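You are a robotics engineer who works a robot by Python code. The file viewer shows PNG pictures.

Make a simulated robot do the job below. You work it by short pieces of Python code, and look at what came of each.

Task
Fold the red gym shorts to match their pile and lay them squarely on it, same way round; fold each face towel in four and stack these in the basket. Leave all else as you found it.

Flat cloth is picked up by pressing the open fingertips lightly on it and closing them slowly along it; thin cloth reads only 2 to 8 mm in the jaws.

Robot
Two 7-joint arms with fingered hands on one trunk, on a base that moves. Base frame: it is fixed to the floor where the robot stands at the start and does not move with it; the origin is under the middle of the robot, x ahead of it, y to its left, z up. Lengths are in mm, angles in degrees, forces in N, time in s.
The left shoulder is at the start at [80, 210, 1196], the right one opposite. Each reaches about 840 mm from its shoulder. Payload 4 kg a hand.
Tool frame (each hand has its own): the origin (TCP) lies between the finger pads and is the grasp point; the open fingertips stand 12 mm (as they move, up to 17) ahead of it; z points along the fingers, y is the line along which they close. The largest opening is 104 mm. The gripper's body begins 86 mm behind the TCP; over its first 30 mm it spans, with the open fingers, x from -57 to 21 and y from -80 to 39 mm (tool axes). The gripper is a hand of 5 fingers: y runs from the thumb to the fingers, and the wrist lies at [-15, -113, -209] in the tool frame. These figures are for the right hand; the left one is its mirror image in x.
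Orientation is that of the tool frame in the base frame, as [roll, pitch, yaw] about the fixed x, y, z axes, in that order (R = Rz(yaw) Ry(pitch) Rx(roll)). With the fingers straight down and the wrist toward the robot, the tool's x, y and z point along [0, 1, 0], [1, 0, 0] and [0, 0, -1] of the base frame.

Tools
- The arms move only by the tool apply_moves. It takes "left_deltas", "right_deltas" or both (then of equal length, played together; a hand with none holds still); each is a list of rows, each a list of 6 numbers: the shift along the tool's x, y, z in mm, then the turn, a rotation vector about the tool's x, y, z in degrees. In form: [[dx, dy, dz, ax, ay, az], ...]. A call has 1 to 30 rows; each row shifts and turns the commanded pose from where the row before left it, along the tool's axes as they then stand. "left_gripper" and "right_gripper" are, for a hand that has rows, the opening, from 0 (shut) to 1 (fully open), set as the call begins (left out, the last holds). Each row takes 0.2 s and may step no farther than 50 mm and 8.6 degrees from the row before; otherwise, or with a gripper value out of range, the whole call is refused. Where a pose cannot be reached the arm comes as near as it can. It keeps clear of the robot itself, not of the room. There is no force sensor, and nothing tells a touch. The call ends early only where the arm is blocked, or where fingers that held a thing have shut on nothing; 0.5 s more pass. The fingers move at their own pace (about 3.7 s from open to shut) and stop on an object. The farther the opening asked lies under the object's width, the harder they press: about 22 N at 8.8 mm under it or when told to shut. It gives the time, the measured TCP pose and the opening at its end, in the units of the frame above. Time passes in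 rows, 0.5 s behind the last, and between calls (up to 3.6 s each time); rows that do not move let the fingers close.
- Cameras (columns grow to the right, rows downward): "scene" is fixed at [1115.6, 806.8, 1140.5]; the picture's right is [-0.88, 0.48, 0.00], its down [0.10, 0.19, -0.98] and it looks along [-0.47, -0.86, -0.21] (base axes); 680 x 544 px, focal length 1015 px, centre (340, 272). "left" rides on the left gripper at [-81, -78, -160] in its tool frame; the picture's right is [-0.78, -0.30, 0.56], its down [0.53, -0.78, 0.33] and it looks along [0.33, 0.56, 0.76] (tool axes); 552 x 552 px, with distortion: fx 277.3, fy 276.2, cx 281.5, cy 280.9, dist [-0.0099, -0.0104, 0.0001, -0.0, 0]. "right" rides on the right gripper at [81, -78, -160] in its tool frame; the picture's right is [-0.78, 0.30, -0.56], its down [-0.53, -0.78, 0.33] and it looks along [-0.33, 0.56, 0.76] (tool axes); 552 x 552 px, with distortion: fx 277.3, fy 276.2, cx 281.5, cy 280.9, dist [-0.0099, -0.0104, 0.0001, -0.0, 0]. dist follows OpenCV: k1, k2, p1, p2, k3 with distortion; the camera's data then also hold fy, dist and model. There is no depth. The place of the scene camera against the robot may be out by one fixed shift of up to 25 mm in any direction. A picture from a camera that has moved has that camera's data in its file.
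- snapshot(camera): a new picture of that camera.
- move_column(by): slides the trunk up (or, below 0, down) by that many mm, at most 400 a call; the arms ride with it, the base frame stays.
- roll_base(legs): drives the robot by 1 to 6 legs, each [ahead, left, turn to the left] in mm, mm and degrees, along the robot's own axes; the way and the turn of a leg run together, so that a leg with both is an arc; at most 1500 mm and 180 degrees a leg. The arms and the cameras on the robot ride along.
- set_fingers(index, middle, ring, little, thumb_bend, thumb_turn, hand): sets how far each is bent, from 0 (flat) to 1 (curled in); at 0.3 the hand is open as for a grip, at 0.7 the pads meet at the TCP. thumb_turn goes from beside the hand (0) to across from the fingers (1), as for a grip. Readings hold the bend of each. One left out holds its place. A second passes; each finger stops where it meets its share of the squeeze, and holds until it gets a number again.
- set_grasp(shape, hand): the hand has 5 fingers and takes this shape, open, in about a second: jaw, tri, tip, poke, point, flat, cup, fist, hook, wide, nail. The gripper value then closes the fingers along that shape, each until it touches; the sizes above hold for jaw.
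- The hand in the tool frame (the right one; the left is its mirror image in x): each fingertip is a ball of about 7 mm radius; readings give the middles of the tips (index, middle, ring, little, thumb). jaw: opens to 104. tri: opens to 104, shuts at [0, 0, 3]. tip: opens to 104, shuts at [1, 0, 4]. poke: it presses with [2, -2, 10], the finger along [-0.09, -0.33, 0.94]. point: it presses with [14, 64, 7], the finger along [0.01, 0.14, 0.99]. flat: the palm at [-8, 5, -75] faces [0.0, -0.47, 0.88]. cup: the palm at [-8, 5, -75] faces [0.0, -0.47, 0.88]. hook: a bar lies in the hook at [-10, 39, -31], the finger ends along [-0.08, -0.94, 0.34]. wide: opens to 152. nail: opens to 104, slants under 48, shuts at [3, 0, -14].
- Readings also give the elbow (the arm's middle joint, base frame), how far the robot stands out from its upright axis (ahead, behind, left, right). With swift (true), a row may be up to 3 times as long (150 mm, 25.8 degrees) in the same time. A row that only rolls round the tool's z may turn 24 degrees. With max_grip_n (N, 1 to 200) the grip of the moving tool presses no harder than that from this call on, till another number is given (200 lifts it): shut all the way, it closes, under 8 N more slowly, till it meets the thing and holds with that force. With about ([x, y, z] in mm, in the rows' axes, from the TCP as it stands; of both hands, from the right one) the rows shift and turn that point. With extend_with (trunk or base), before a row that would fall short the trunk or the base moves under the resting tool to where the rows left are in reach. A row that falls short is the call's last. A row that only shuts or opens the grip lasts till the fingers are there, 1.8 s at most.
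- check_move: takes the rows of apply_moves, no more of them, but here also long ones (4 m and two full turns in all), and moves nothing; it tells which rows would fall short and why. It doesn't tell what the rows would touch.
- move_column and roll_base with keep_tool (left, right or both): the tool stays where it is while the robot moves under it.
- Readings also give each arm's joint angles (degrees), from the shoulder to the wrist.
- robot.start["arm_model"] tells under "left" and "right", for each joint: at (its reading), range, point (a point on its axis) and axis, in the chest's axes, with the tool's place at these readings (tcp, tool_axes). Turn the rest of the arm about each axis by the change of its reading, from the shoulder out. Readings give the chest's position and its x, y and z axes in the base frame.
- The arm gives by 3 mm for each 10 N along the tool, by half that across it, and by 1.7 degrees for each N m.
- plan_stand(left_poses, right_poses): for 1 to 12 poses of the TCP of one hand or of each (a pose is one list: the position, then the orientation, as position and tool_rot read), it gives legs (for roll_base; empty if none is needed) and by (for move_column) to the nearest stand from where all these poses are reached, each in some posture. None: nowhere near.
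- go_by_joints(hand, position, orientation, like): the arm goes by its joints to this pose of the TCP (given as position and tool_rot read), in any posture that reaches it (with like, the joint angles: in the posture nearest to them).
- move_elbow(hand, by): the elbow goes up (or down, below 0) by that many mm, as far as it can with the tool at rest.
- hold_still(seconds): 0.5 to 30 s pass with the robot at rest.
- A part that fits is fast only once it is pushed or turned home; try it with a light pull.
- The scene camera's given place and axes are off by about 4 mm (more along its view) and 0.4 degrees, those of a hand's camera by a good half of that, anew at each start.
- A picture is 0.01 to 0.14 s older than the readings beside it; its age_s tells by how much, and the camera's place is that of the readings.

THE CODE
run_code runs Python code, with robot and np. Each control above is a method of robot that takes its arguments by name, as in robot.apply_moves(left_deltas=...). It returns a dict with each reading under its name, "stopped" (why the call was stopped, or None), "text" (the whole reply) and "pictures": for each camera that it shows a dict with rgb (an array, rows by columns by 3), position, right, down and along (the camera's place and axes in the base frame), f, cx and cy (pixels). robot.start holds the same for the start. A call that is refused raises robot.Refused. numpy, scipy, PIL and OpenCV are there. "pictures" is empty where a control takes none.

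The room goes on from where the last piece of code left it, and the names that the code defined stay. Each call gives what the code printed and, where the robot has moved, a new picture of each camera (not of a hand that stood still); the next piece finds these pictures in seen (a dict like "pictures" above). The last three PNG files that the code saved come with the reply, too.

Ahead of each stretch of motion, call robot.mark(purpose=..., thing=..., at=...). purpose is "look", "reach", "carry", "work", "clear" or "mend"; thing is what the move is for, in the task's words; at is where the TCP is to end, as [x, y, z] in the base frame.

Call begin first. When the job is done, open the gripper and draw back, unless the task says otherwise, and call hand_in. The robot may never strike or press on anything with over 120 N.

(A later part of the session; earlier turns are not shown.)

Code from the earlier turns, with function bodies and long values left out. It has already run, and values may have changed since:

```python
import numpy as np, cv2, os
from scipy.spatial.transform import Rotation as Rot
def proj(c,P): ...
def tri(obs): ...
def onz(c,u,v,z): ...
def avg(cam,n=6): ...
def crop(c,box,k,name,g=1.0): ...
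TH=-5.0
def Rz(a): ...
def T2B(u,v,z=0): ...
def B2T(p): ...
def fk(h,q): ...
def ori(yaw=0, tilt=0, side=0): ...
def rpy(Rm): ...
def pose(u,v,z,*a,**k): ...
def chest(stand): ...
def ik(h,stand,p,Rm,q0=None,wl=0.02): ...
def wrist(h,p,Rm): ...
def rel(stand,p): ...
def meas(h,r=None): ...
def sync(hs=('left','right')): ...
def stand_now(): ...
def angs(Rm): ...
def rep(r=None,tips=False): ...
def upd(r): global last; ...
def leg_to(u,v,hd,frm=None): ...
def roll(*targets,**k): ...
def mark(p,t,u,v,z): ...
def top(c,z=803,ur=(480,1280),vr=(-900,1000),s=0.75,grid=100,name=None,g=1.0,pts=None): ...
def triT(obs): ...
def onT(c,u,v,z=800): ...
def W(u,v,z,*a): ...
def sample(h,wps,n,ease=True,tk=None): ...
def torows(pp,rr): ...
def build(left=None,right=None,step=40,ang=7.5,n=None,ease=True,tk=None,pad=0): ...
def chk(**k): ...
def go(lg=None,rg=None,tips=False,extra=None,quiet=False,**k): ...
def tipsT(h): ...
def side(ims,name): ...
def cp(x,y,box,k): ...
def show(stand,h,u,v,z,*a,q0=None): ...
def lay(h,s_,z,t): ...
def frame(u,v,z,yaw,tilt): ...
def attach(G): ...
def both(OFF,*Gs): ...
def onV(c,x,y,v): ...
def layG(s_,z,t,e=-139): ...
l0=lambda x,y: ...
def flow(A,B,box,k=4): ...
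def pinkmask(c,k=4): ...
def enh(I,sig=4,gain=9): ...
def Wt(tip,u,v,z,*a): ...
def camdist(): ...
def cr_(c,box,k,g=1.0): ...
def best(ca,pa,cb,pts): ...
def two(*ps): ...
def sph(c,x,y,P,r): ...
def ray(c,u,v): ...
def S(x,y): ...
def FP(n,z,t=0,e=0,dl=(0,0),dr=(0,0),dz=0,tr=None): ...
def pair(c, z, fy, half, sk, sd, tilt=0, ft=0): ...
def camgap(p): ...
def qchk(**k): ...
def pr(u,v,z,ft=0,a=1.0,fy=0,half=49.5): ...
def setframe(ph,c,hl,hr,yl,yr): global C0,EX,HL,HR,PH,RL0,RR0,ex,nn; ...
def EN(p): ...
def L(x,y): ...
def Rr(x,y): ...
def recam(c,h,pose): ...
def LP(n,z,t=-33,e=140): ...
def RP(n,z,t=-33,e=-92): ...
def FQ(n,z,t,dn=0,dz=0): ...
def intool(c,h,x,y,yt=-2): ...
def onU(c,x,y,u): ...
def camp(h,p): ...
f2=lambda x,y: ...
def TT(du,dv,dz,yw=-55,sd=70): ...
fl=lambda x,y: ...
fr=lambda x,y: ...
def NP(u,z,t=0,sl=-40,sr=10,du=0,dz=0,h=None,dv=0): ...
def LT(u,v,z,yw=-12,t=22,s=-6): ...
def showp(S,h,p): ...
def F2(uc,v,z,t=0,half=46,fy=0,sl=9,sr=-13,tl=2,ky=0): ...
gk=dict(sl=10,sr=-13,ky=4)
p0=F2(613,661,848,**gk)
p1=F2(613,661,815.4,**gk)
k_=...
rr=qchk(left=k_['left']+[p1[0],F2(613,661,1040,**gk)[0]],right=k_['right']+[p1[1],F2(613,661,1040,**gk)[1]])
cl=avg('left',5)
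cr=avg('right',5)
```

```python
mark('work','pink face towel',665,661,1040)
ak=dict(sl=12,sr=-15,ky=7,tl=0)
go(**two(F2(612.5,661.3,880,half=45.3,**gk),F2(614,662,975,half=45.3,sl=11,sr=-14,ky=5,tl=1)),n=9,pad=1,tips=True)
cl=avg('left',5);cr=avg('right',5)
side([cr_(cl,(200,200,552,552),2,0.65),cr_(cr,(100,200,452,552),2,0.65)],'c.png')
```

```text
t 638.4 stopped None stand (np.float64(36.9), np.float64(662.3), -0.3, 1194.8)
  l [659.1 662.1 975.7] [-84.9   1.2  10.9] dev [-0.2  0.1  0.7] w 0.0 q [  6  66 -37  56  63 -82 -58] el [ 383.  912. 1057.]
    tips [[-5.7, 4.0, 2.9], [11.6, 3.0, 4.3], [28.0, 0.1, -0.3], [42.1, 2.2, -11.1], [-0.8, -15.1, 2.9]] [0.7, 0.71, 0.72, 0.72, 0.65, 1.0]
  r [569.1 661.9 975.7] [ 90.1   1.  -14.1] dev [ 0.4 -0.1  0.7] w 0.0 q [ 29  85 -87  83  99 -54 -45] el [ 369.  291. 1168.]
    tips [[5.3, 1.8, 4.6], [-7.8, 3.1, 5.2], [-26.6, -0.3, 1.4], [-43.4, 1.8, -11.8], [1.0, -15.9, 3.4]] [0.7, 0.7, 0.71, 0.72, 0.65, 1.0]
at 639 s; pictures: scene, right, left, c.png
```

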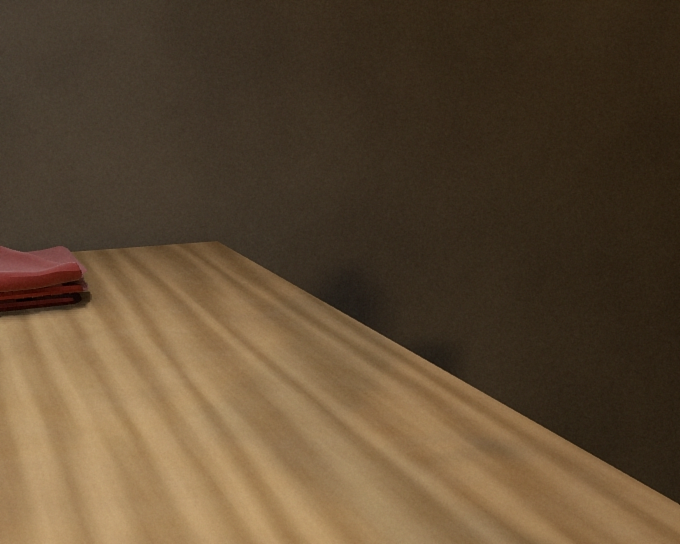

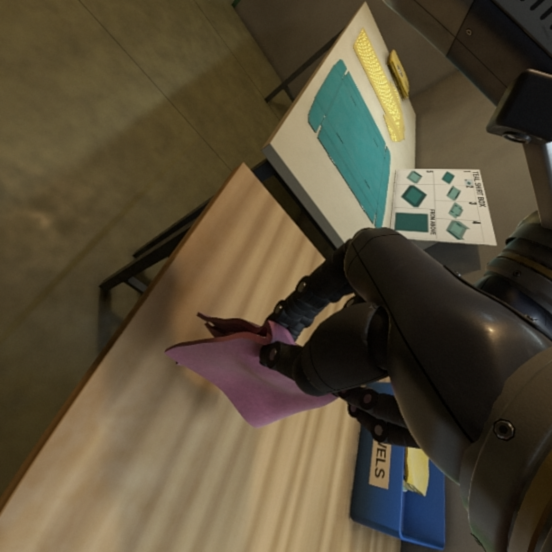

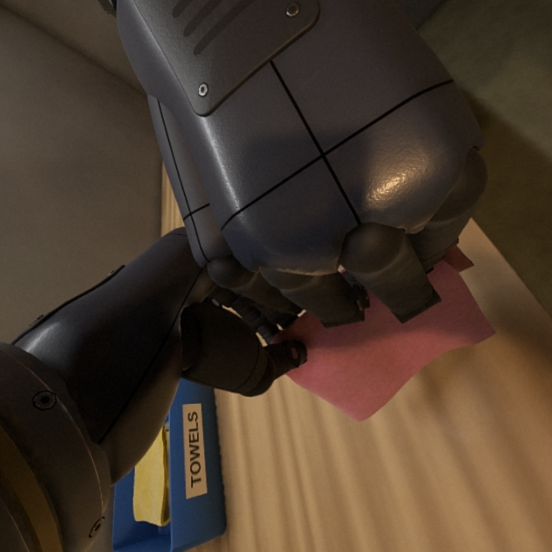

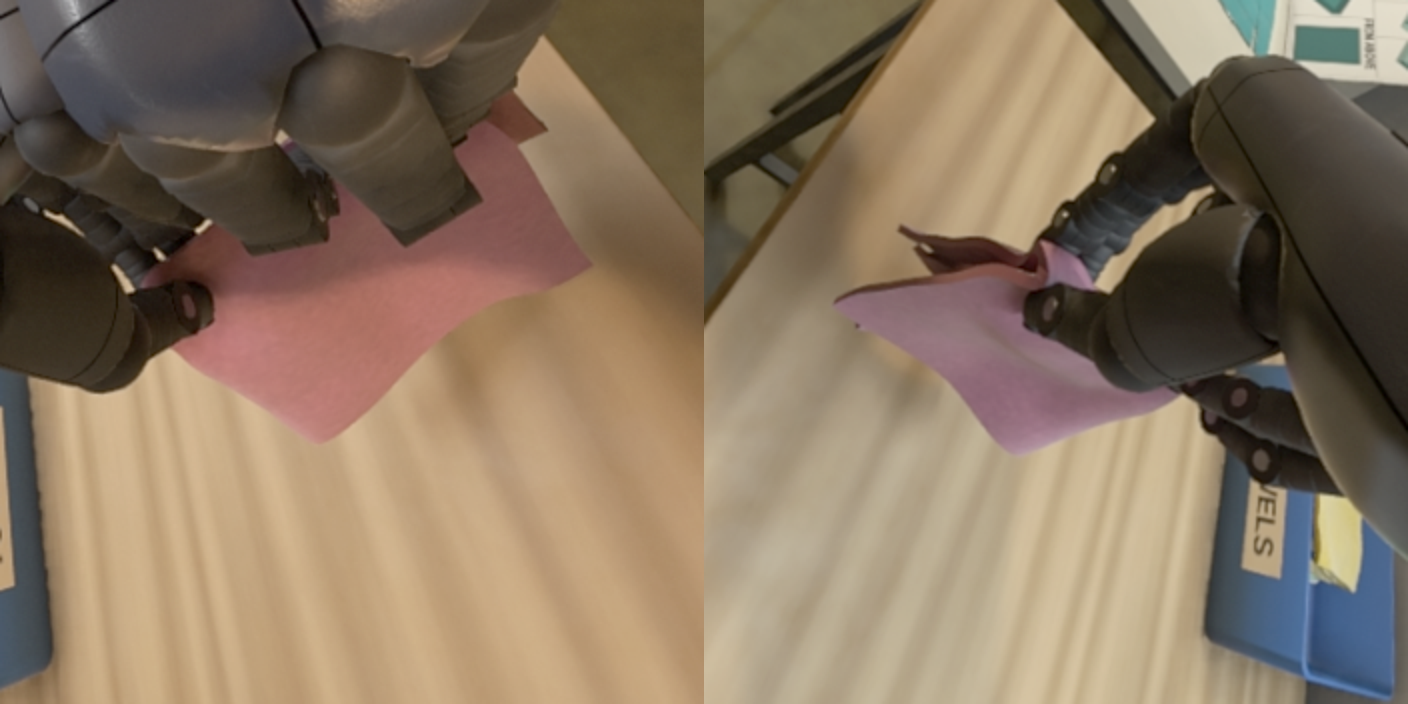

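```python
print('left half corner',triT([(cl,495,332),(cr,198,314)]),'right half corner',triT([(cl,473,264),(cr,166,351)]))
ak=dict(sl=13,sr=-16,ky=8,tl=0,half=45.3)
ps=[F2(630,760,1035,fy=0,**ak),F2(662,912,1045,fy=-1,**ak)]
rr=qchk(**two(*ps));print(rr['text'][:200].split('\n')[0])
if 'every row' in rr['text']:
    mark('carry','pink face towel',1160,660,893)
    go(**two(*ps),n=10,pad=0,quiet=True)
    roll((490,592,1))
    cl=avg('left',5);cr=avg('right',5)
    side([top(cl,865,(980,1250),(550,900),2.4,50),top(cr,865,(980,1250),(550,900),2.4,50)],'c.png')
```

```text
left half corner (array([561.8, 691.1, 857.4]), [1.7, 1.7]) right half corner (array([547. , 641.4, 869.8]), [1.5, 1.5])
every row is in reach
t 646.4 stopped None stand (np.float64(491.4), np.float64(596.4), 0.9, 1192.0)
  l [1156.4  856.2 1046.4] [-81.8   0.2  13. ] dev [0. 0. 0.] w 0.0 q [ 24  81 -30  35  69 -96 -84] el [ 832.  940. 1130.]
  r [1066.7  856.  1045.2] [ 90.3  -0.1 -16.1] dev [0. 0. 0.] w 0.0 q [-23  95 -85  30 100 -59 -45] el [ 859.  490. 1216.]
at 647 s; pictures: scene, right, left, c.png
```

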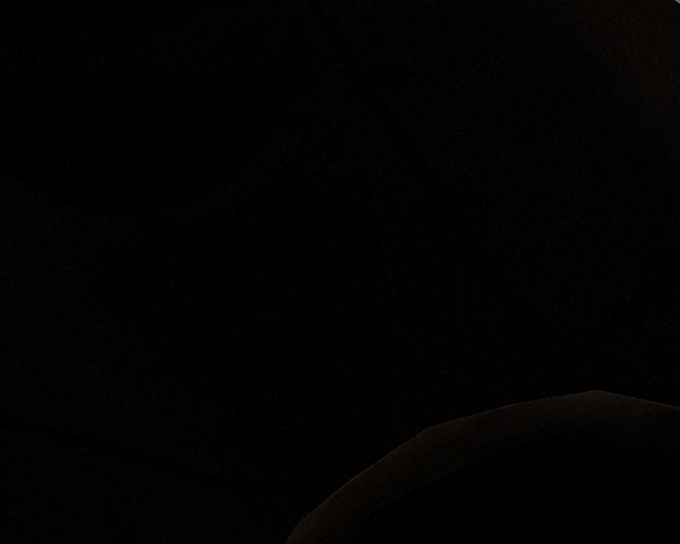

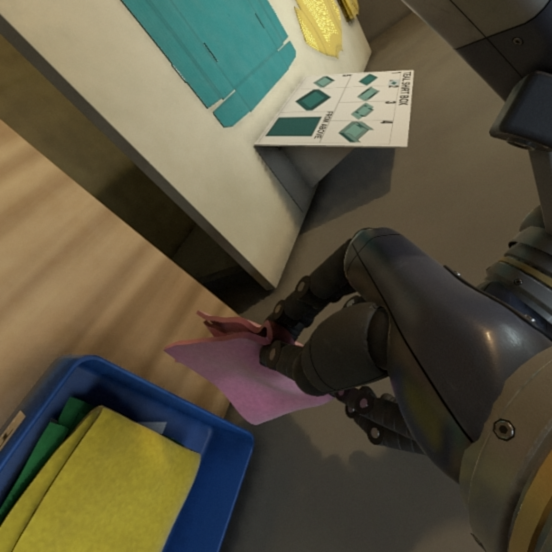

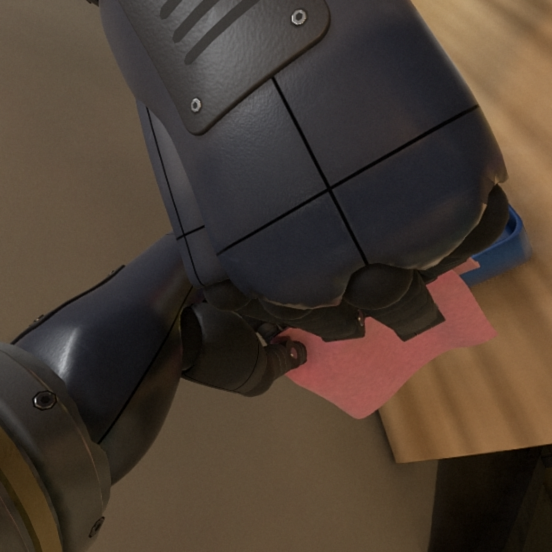

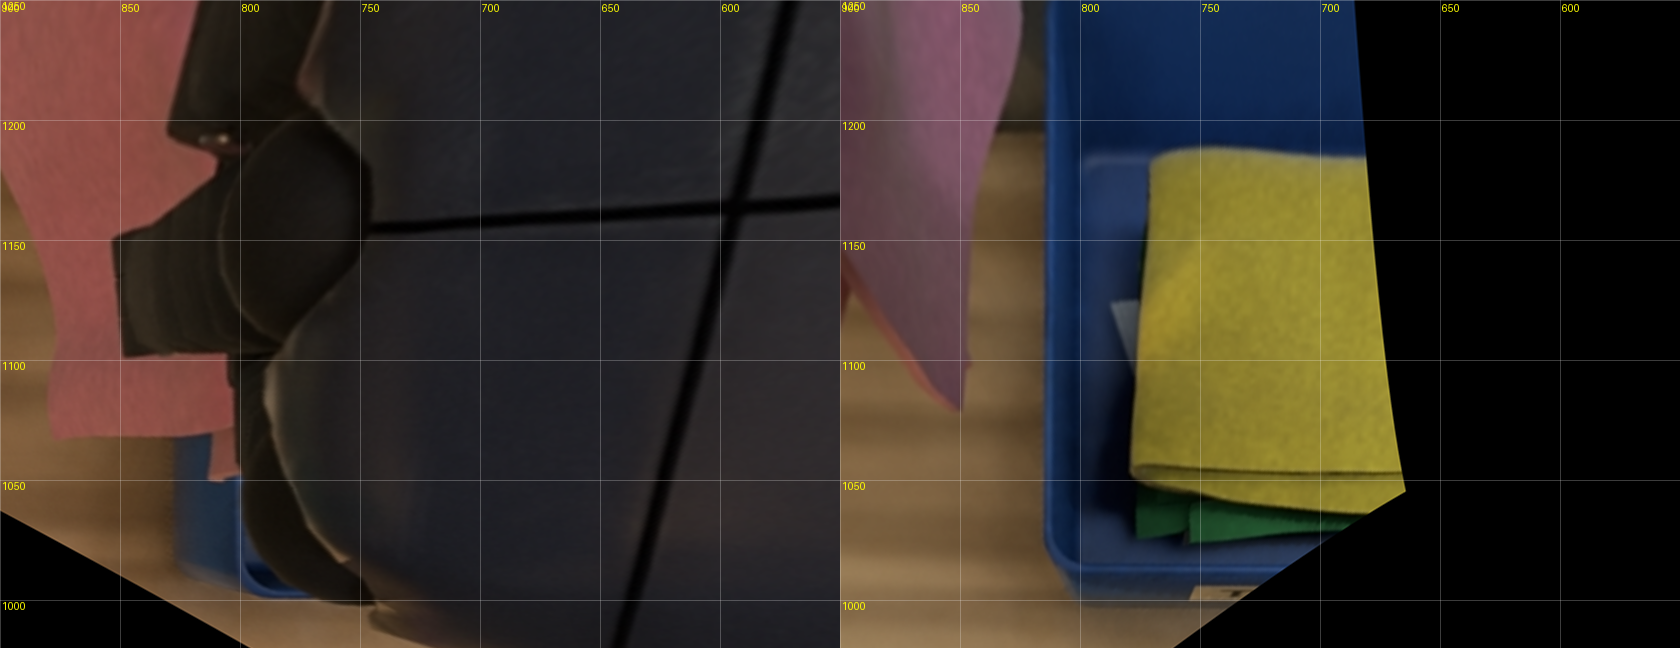

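```python
ak=dict(sl=13,sr=-16,ky=8,tl=0,half=45.0,fy=-0.5)
ps=[F2(1112,858,990,2,**ak),F2(1112,842,972,4,**ak),F2(1112.5,800,964,8,**ak),F2(1113,750,946,12,**ak),F2(1113,700,921,16,**ak),F2(1113,671,903,18,**ak),F2(1113,659,894,18,**ak)]
rr=qchk(**two(*ps));print(rr['text'][:300].split('\n')[0])
if 'every row' in rr['text']:
    go(**two(*ps),n=19,pad=1)
    cl=avg('left',5);cr=avg('right',5)
    side([top(cl,878,(980,1250),(550,830),3,50),top(cr,878,(980,1250),(550,830),3,50)],'c.png')
```

```text
every row is in reach
t 651.9 stopped None stand (np.float64(491.5), np.float64(596.3), 0.9, 1191.5)
  l [1159.1  658.3  893.1] [-82.  -17.9  15.6] dev [ 1.1 -0.3 -0.9] w 0.0 q [  1  69 -45  39  52 -76 -66] el [ 844.  831. 1071.]
  r [1068.7  658.5  893.2] [ 89.6  18.  -16.2] dev [ 0.7 -0.9 -0.8] w 0.0 q [ 24  64 -82  68 102 -41 -67] el [ 818.  264. 1059.]
at 652 s; pictures: scene, right, left, c.png
```

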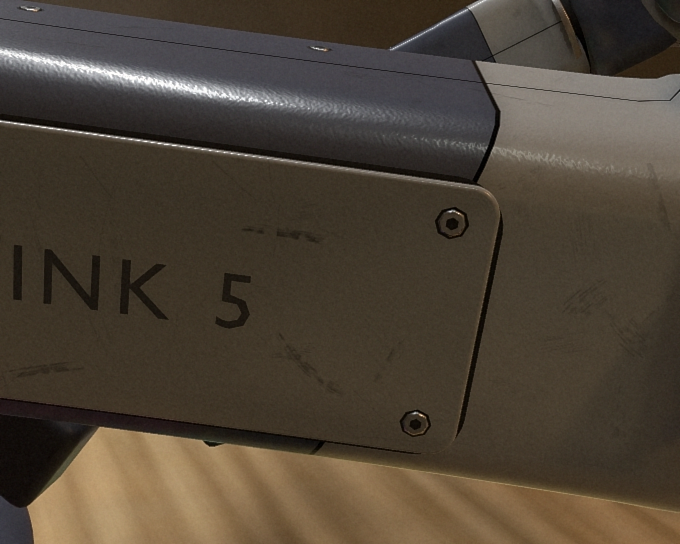

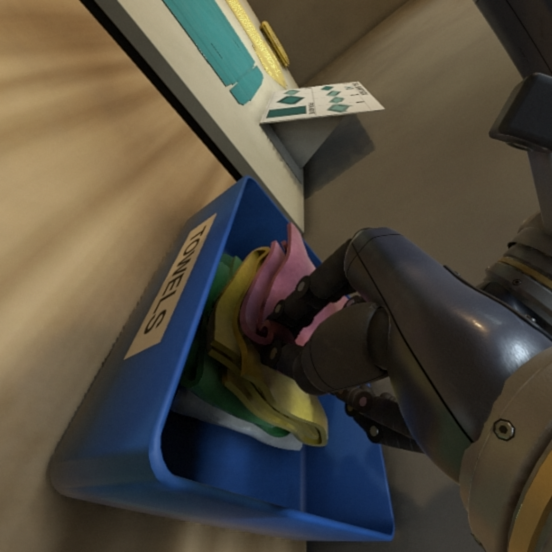

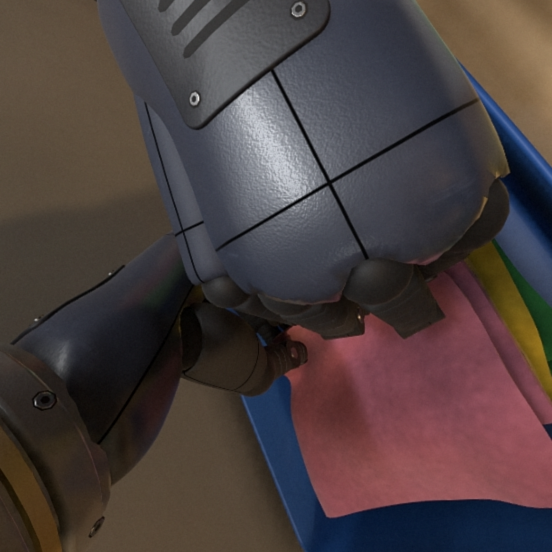

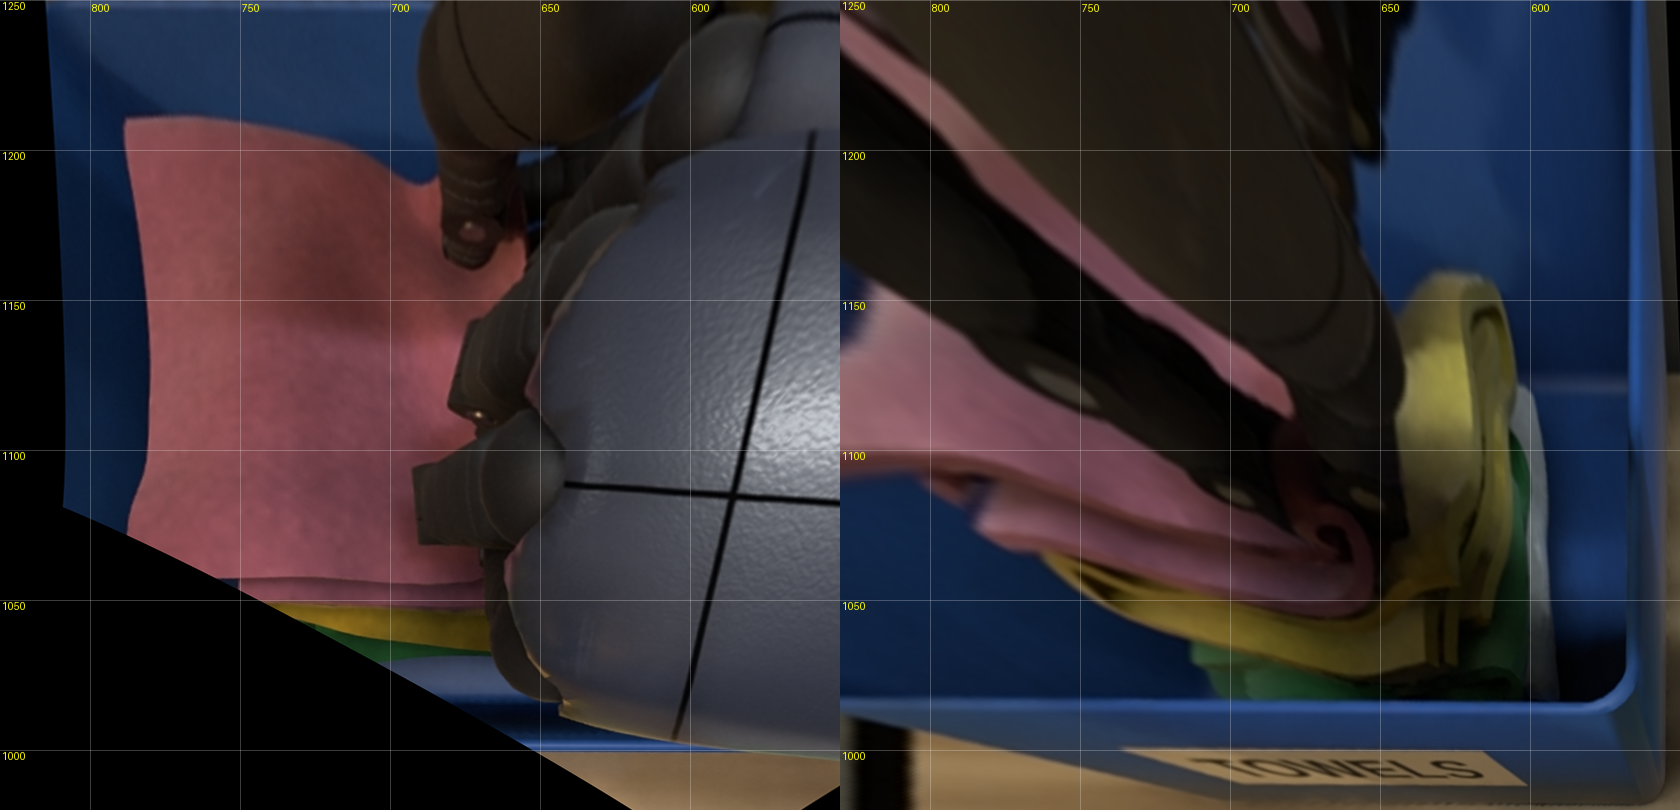

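```python
cl=avg('left',10);cr=avg('right',10)
print('bottom half corner',triT([(cl,545,424),(cr,274,241)]))
print('top corner',[onT(cr,290,224,z).round() for z in (885,892,900,908)])
print('top far corner',[onT(cl,328,516,z).round() for z in (885,892,900,908)])
side([cr_(cr,(160,200,360,460),4,0.5),cr_(cl,(400,220,552,520),3,0.55)],'c.png')
```

```text
bottom half corner (array([1052.9,  743.3,  895.5]), [1.2, 1.2])
top corner [array([1088.,  828.,  885.]), array([1079.,  810.,  892.]), array([1068.,  789.,  900.]), array([1058.,  768.,  908.])]
top far corner [array([1201.,  783.,  885.]), array([1194.,  778.,  892.]), array([1185.,  773.,  900.]), array([1177.,  767.,  908.])]
at 652 s; pictures: c.png
```

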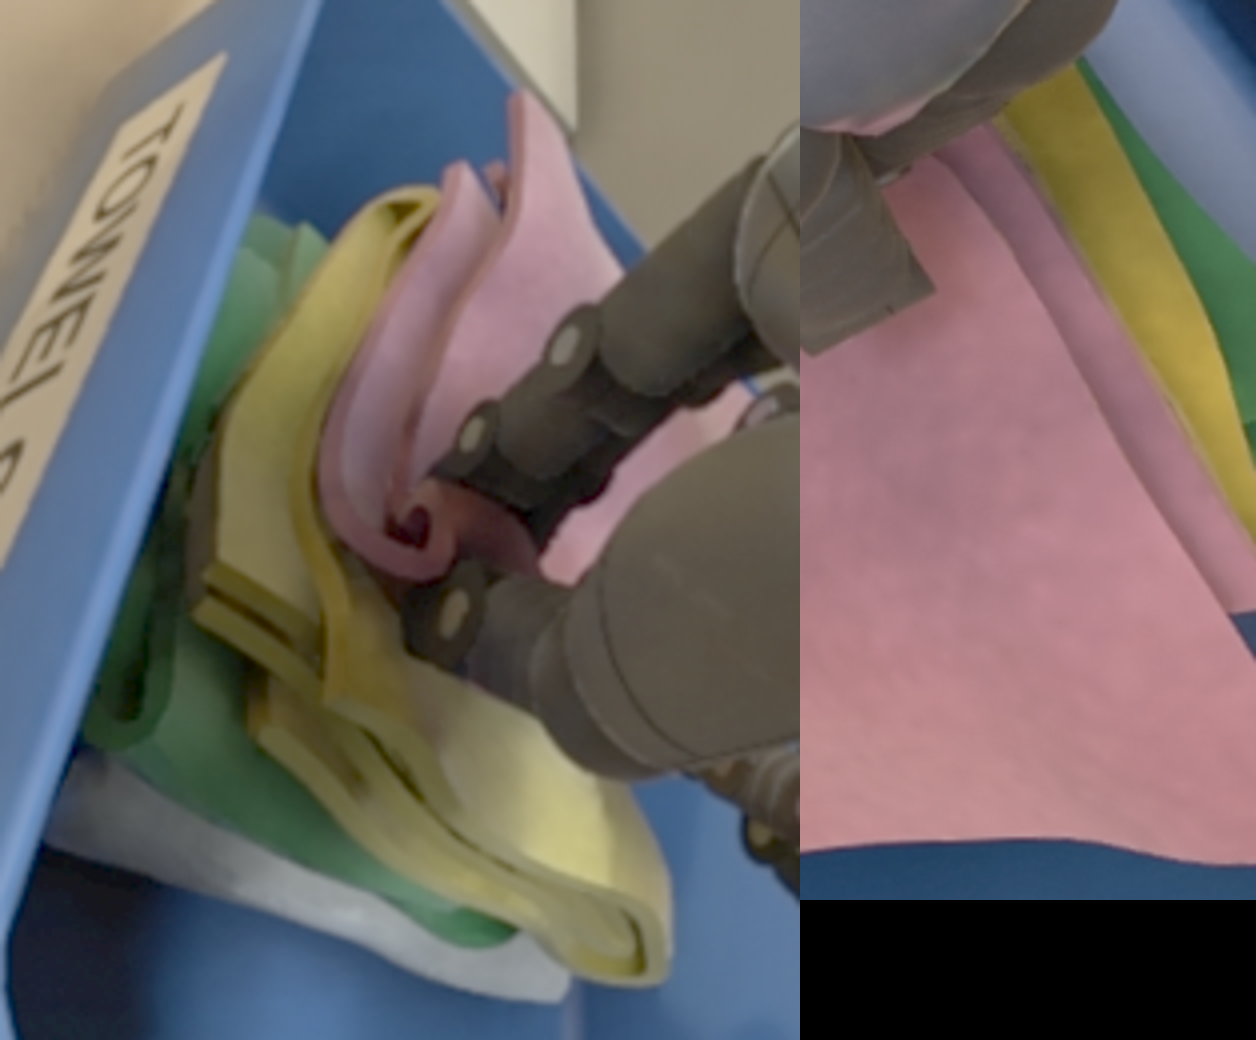

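```python
mark('work','pink face towel',1159,630,897)
go(**two(F2(1113,658,897.5,9,**ak)),lg=0.2,rg=0.2,n=3,pad=1,ease=False,quiet=True)
cl=avg('left',4);cr=avg('right',4);I1=cr_(cr,(160,200,360,460),3,0.5)
go(**two(F2(1113,632,897,7,**ak)),n=5,pad=1)
cl=avg('left',8);cr=avg('right',8)
side([I1,cr_(cr,(160,200,360,460),3,0.5),cr_(cl,(250,250,552,552),2,0.55)],'c.png')
```

```text
t 656.0 stopped None stand (np.float64(491.5), np.float64(596.3), 0.9, 1191.8)
  l [1159.2  631.3  896.3] [-82.5  -7.2  13.7] dev [ 1.2 -0.3 -0.7] w 21.4 q [  2  67 -39  39  57 -73 -68] el [ 839.  831. 1059.]
  r [1068.7  631.7  896. ] [ 89.4   7.2 -15.8] dev [ 0.7 -0.7 -1. ] w 20.1 q [ 23  73 -88  70  98 -45 -57] el [ 835.  259. 1101.]
at 656 s; pictures: scene, right, left, c.png
```

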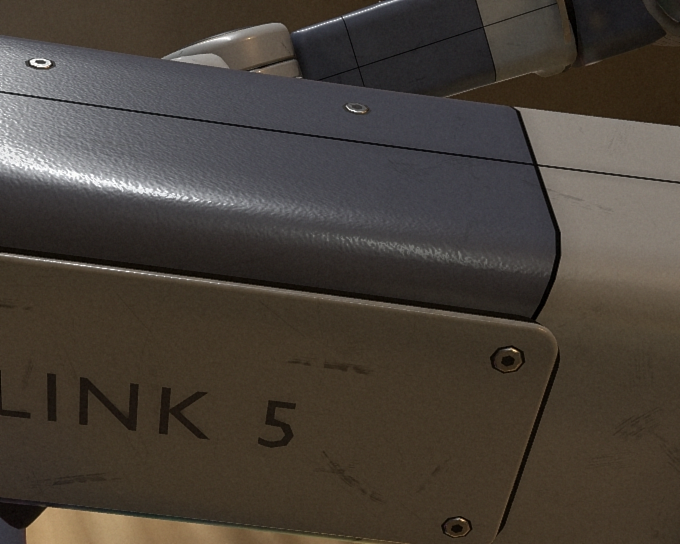

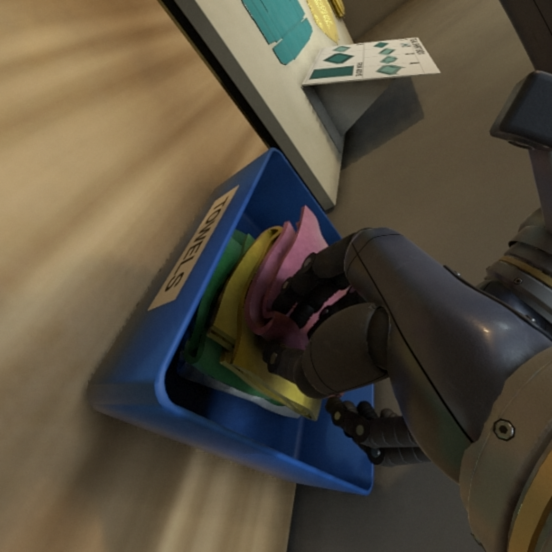

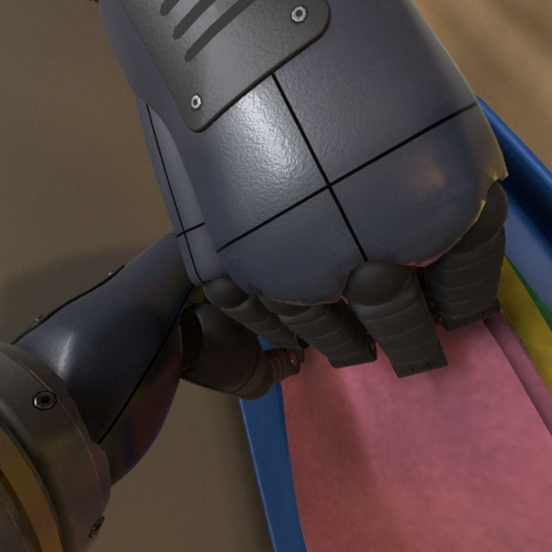

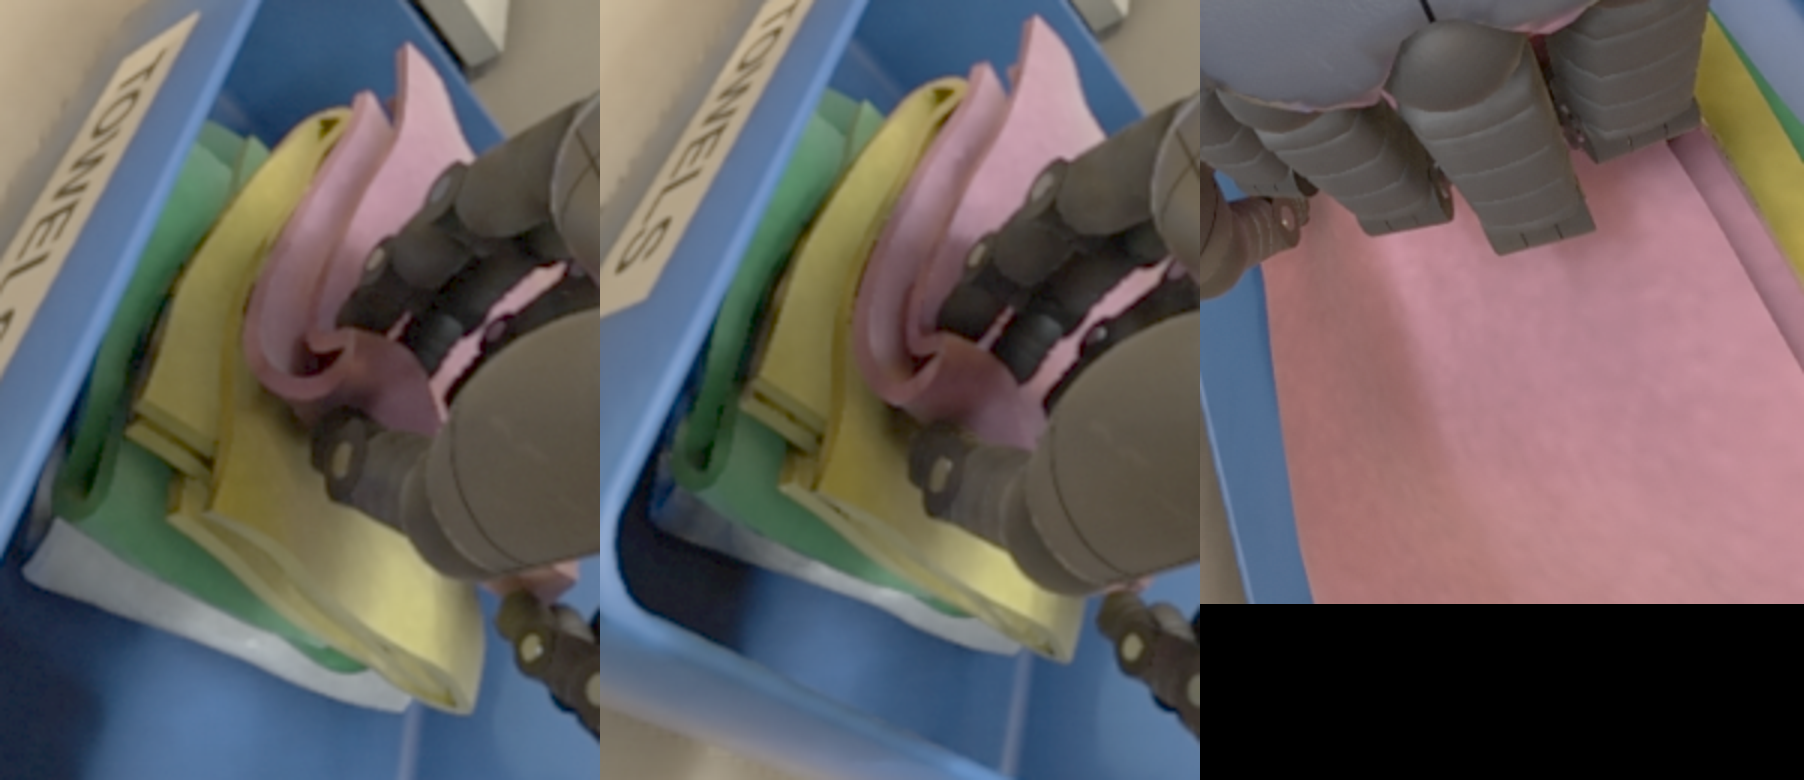

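```python
mark('clear','pink face towel',1060,790,1030)
a0=F2(1113,634,930,5,**ak);a1=F2(1110,650,975,0,**ak)
k_=dict(left=[a0[0],a1[0],W(1120,740,1015,-50,0,5),W(1060,790,1025,-25,0,-5)],right=[a0[1],a1[1],W(1045,620,1005,65,0,-5),W(1030,590,1015,35,0,10)])
a=sample('left',k_['left'],12);b=sample('right',k_['right'],12)
print([ (int(np.linalg.norm(a[0][i]-b[0][i])),int(camgap(((a[0][i],a[1][i]),(b[0][i],b[1][i]))))) for i in range(13)])
rr=qchk(**k_);print(rr['text'][:30])
if 'every row' in rr['text']:
    go(**k_,n=14,pad=1)
    cl=avg('left',8);cr=avg('right',8)
    side([top(cl,895,(980,1250),(550,830),3,50),top(cr,895,(980,1250),(550,830),3,50)],'c.png')
```

```text
[(89, 164), (89, 164), (90, 164), (90, 164), (91, 159), (102, 161), (123, 164), (143, 165), (160, 168), (175, 170), (186, 173), (195, 175), (202, 176)]
every row is in reach
left fin
t 659.8 stopped None stand (np.float64(491.5), np.float64(596.3), 0.9, 1192.6)
  l [1060.8  789.5 1024.9] [-24.9  -0.   -4.7] dev [ 0.8 -0.5 -0.1] w 18.9 q [ 28  57 -31  88  46 -98  -3] el [ 775.  933. 1013.]
  r [1030.3  590.1 1013.7] [35.1  0.1 10.2] dev [ 0.3  0.1 -1.3] w 20.5 q [ 32  96 -91  90  88 -51  30] el [ 823.  217. 1226.]
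at 660 s; pictures: scene, right, left, c.png
```

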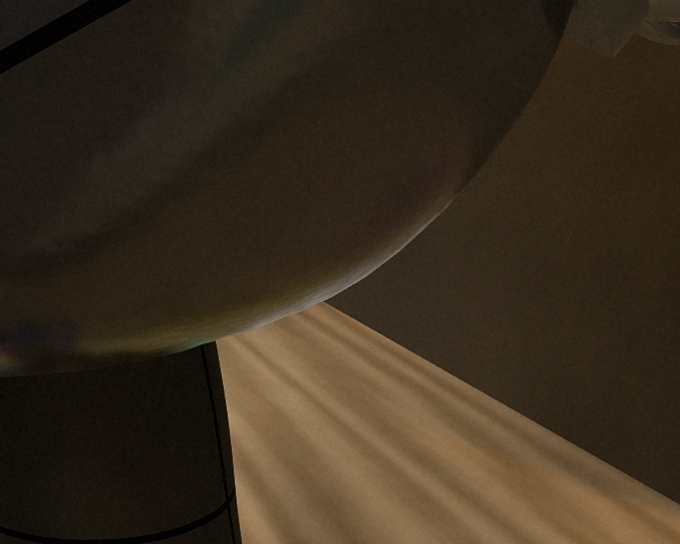

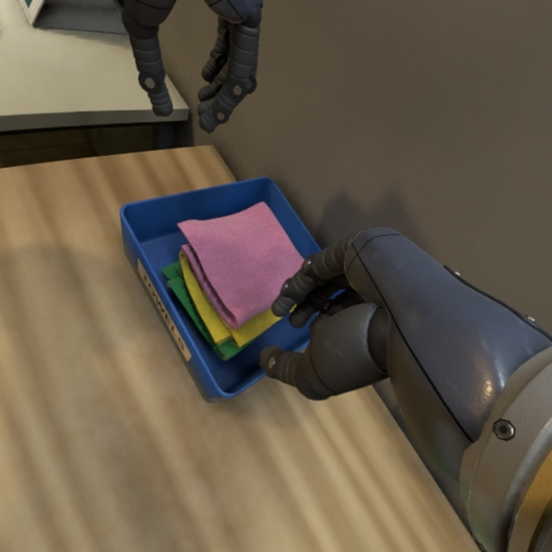

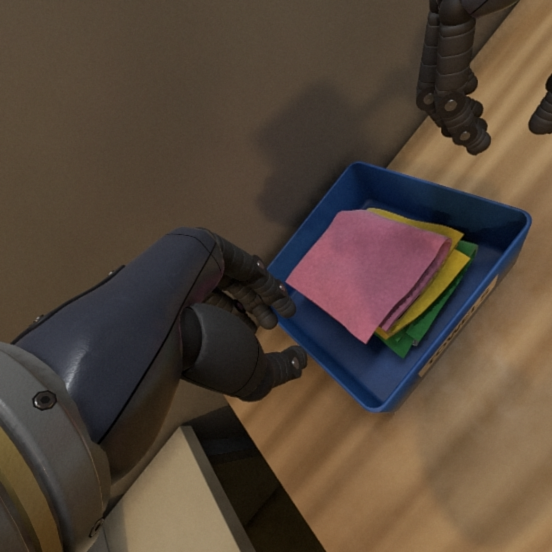

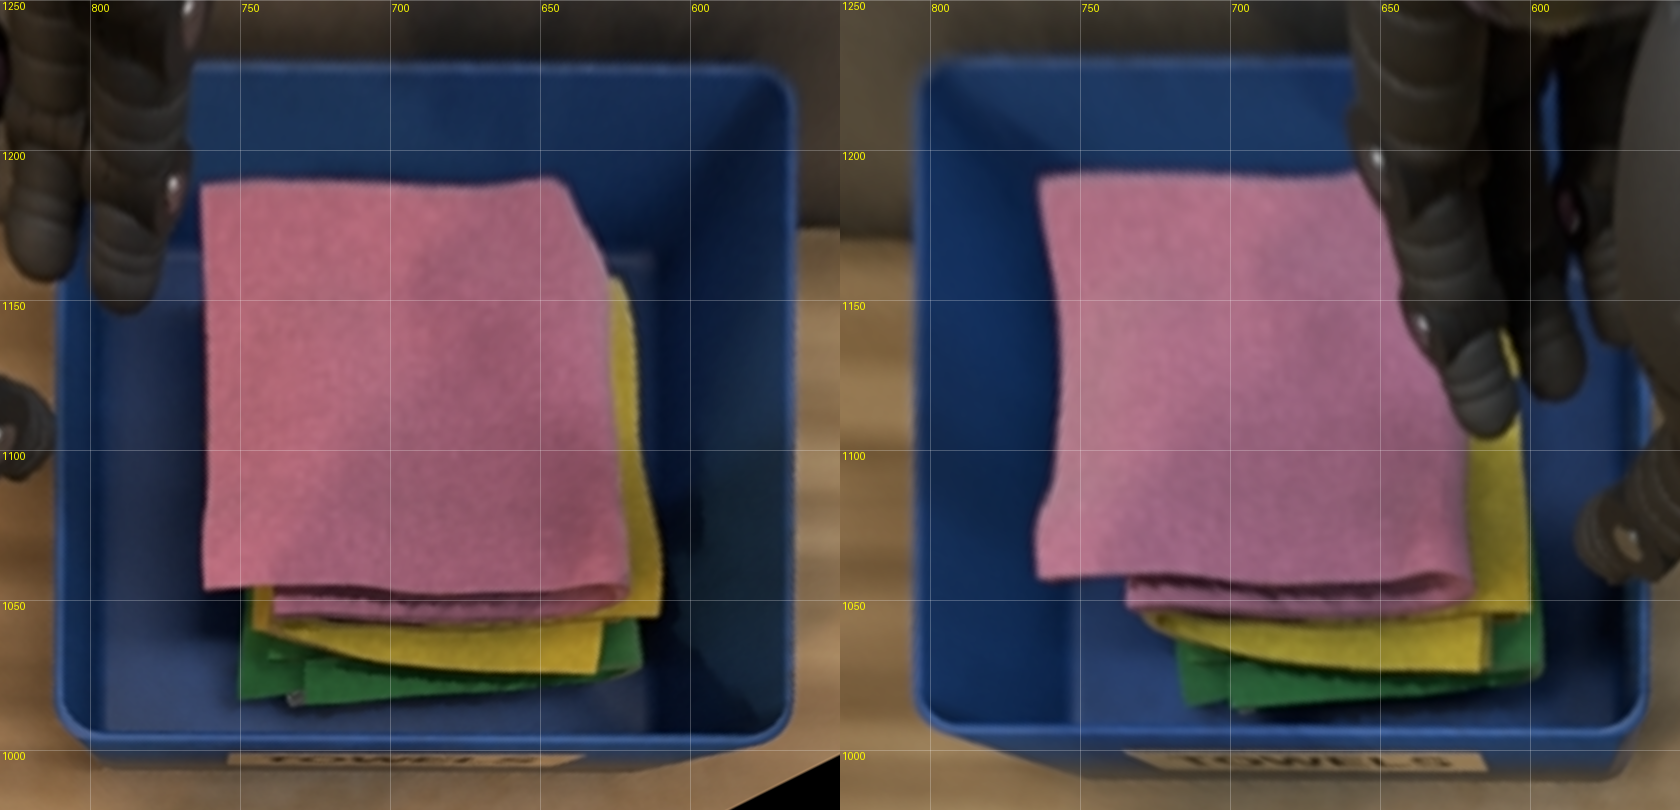

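```python
cl=avg('left',20);cr=avg('right',20)
for nm,a,b in [('pink top near-left',(365,343),(178,224)),('pink top far-left',(286,281),(264,202)),('pink fold near',(449,239),(236,327)),('pink bottom corner',(387,331),(181,246)),('yellow top near-right',(463,234),(240,347)),('yellow low near-right',(470,258),(218,344)),('green near-left',(404,358),(162,271))]:
    p,e_=triT([(cl,*a),(cr,*b)]);print(nm,p,e_)
from scipy.ndimage import gaussian_filter
def patch(c,u,v,z,r=22):
    U,V=np.meshgrid(np.arange(u-r,u+r,1.),np.arange(v-r*0.6,v+r*0.6,1.),indexing='ij')
    uv=proj(c,np.stack([U,V,np.full_like(U,z)],-1)@Rz(TH).T).astype(np.float32)
    g=cv2.remap(c['rgb'].astype(np.float32).sum(-1),uv[...,0],uv[...,1],cv2.INTER_CUBIC)
    return gaussian_filter(g,0.8)-gaussian_filter(g,3.5)
for u in (1085,1115,1150):
  out=[]
  for v in (645,660,680,710,740):
    best_=max((np.corrcoef(patch(cl,u+d,v,z).ravel(),patch(cr,u-d,v,z).ravel())[0,1],z,d) for z in np.arange(875,925,1.) for d in (-2.5,-2,-1.5,-1,-0.5,0))
    out.append((v,round(float(best_[0]),2),int(best_[1]),best_[2]))
  print(u,out)
side([cr_(cl,(270,190,500,380),4,0.6),cr_(cr,(140,185,340,375),4,0.6)],'c.png')
```

```text
pink top near-left [1055.5  761.5  896.9] [1.9, 1.9]
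pink top far-left [1189.1  761.6  894.4] [1.4, 1.4]
pink fold near [1054.5  620.7  893.1] [0.9, 0.9]
pink bottom corner [1048.1  737.3  888.5] [1.9, 1.9]
yellow top near-right [1052.5  600.4  875.1] [1.9, 1.9]
yellow low near-right [1035.   617.2  863.6] [2.7, 2.7]
green near-left [1033.3  746.3  817.3] [2.5, 2.5]
1085 [(645, 0.57, 901, -1.5), (660, 0.76, 894, -1.5), (680, 0.76, 894, -1.5), (710, 0.83, 875, -2), (740, 0.9, 876, -2.5)]
1115 [(645, 0.28, 918, -2.5), (660, 0.62, 895, -1.5), (680, 0.9, 893, -1.5), (710, 0.7, 899, -1.5), (740, 0.51, 898, -1.5)]
1150 [(645, 0.56, 920, -0.5), (660, 0.87, 917, 0), (680, 0.94, 920, 0), (710, 0.96, 921, 0), (740, 0.67, 893, -1.5)]
at 660 s; pictures: c.png
```

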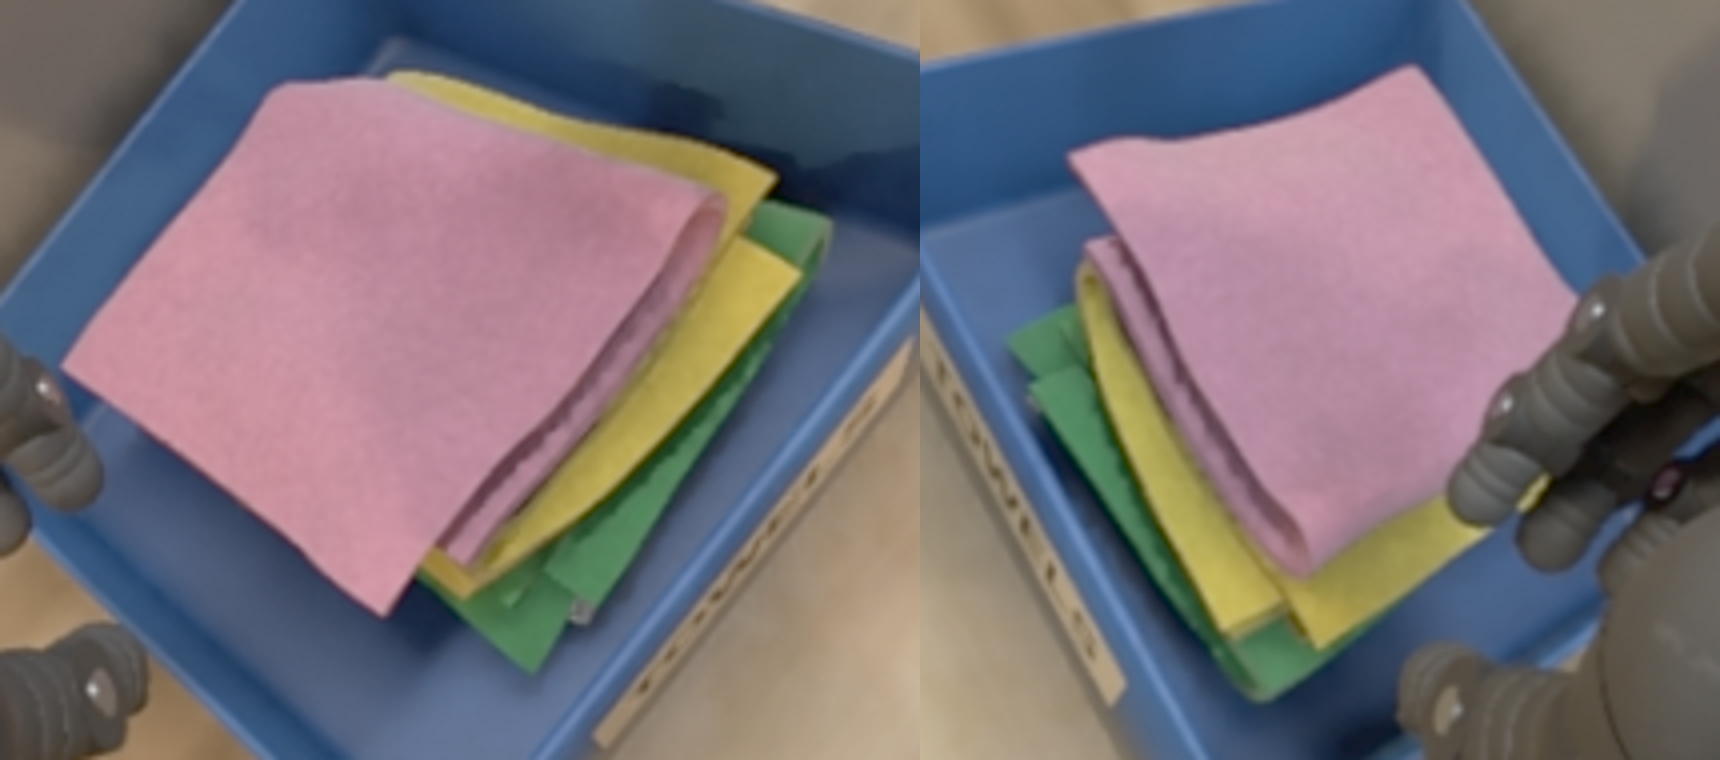

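```python
k_=dict(left=[W(930,830,1040,-15,5,-5)],right=[W(925,480,1030,5,10,5)])
rr=qchk(**k_);print(rr['text'][:200].split('\n')[0])
if 'every row' in rr['text']:
    mark('clear','face towels',930,830,1040)
    go(**k_,lg=1.0,rg=1.0,n=12,pad=2)
    cl=avg('left',8);cr=avg('right',8);cs=avg('scene',8)
    side([top(cl,885,(980,1250),(550,830),2.5,50),cr_(cs,(0,200,170,370),4,0.7)],'c.png')
```

```text
every row is in reach
t 662.8 stopped None stand (np.float64(491.5), np.float64(596.3), 0.9, 1192.5)
  l [ 931.2  829.3 1039.6] [-14.9   4.8  -4.8] dev [ 1.2 -0.7 -0.4] w 98.0 q [  52   48  -38  121   53 -106   12] el [687. 983. 978.]
  r [ 925.9  479.1 1028.9] [5.2 9.9 5.1] dev [ 0.9 -0.9 -1.1] w 103.5 q [ 55  99 -87 132  52 -71  84] el [ 737.  136. 1238.]
at 663 s; pictures: scene, right, left, c.png
```

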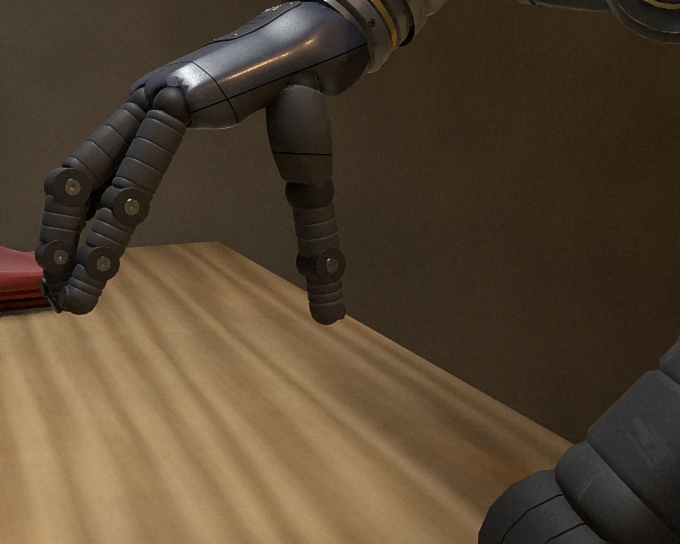

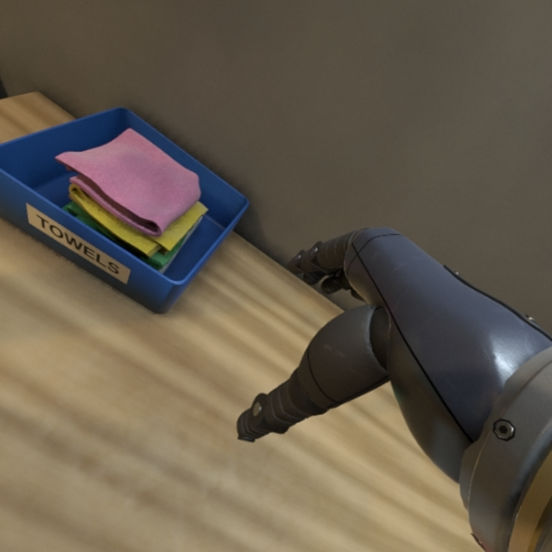

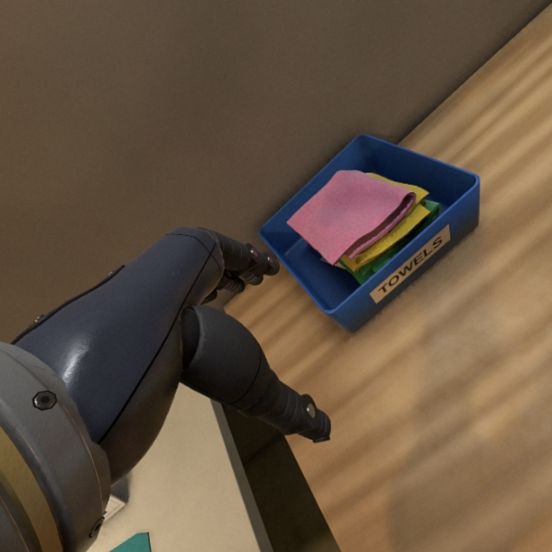

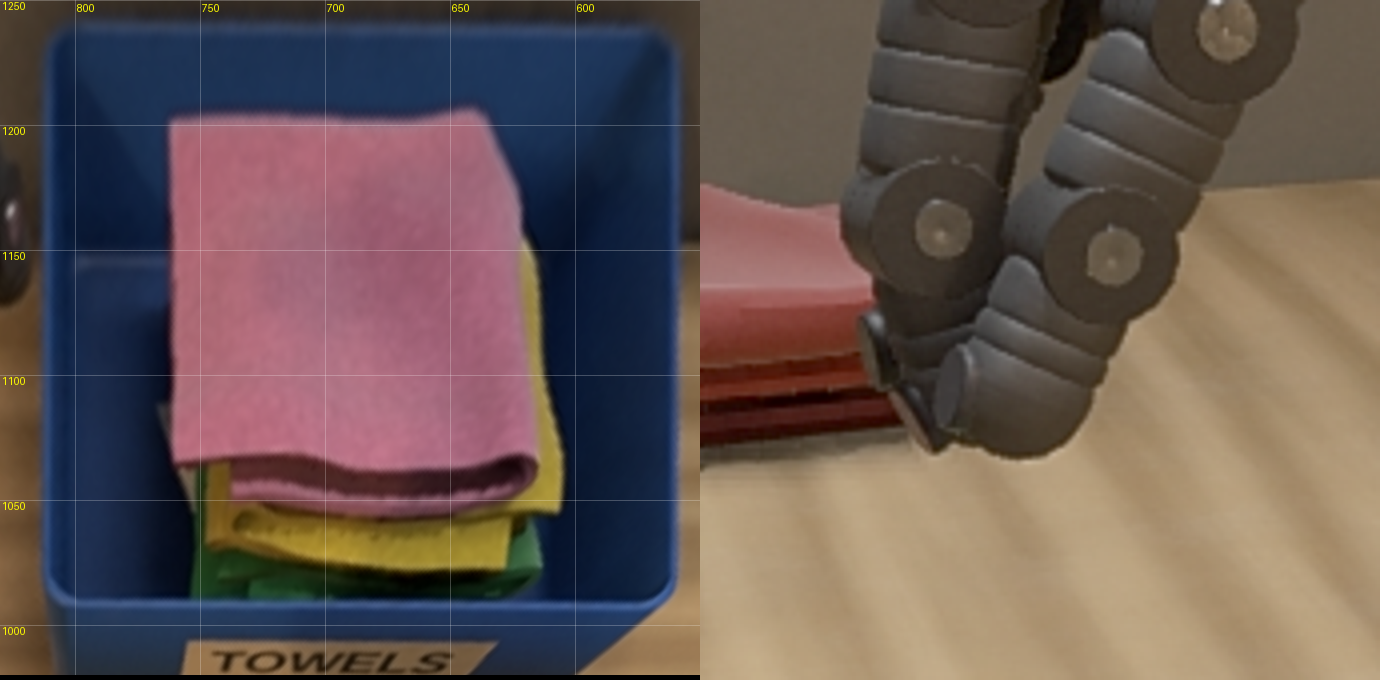

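Request:
hand_in()

```text
Handed in.
```

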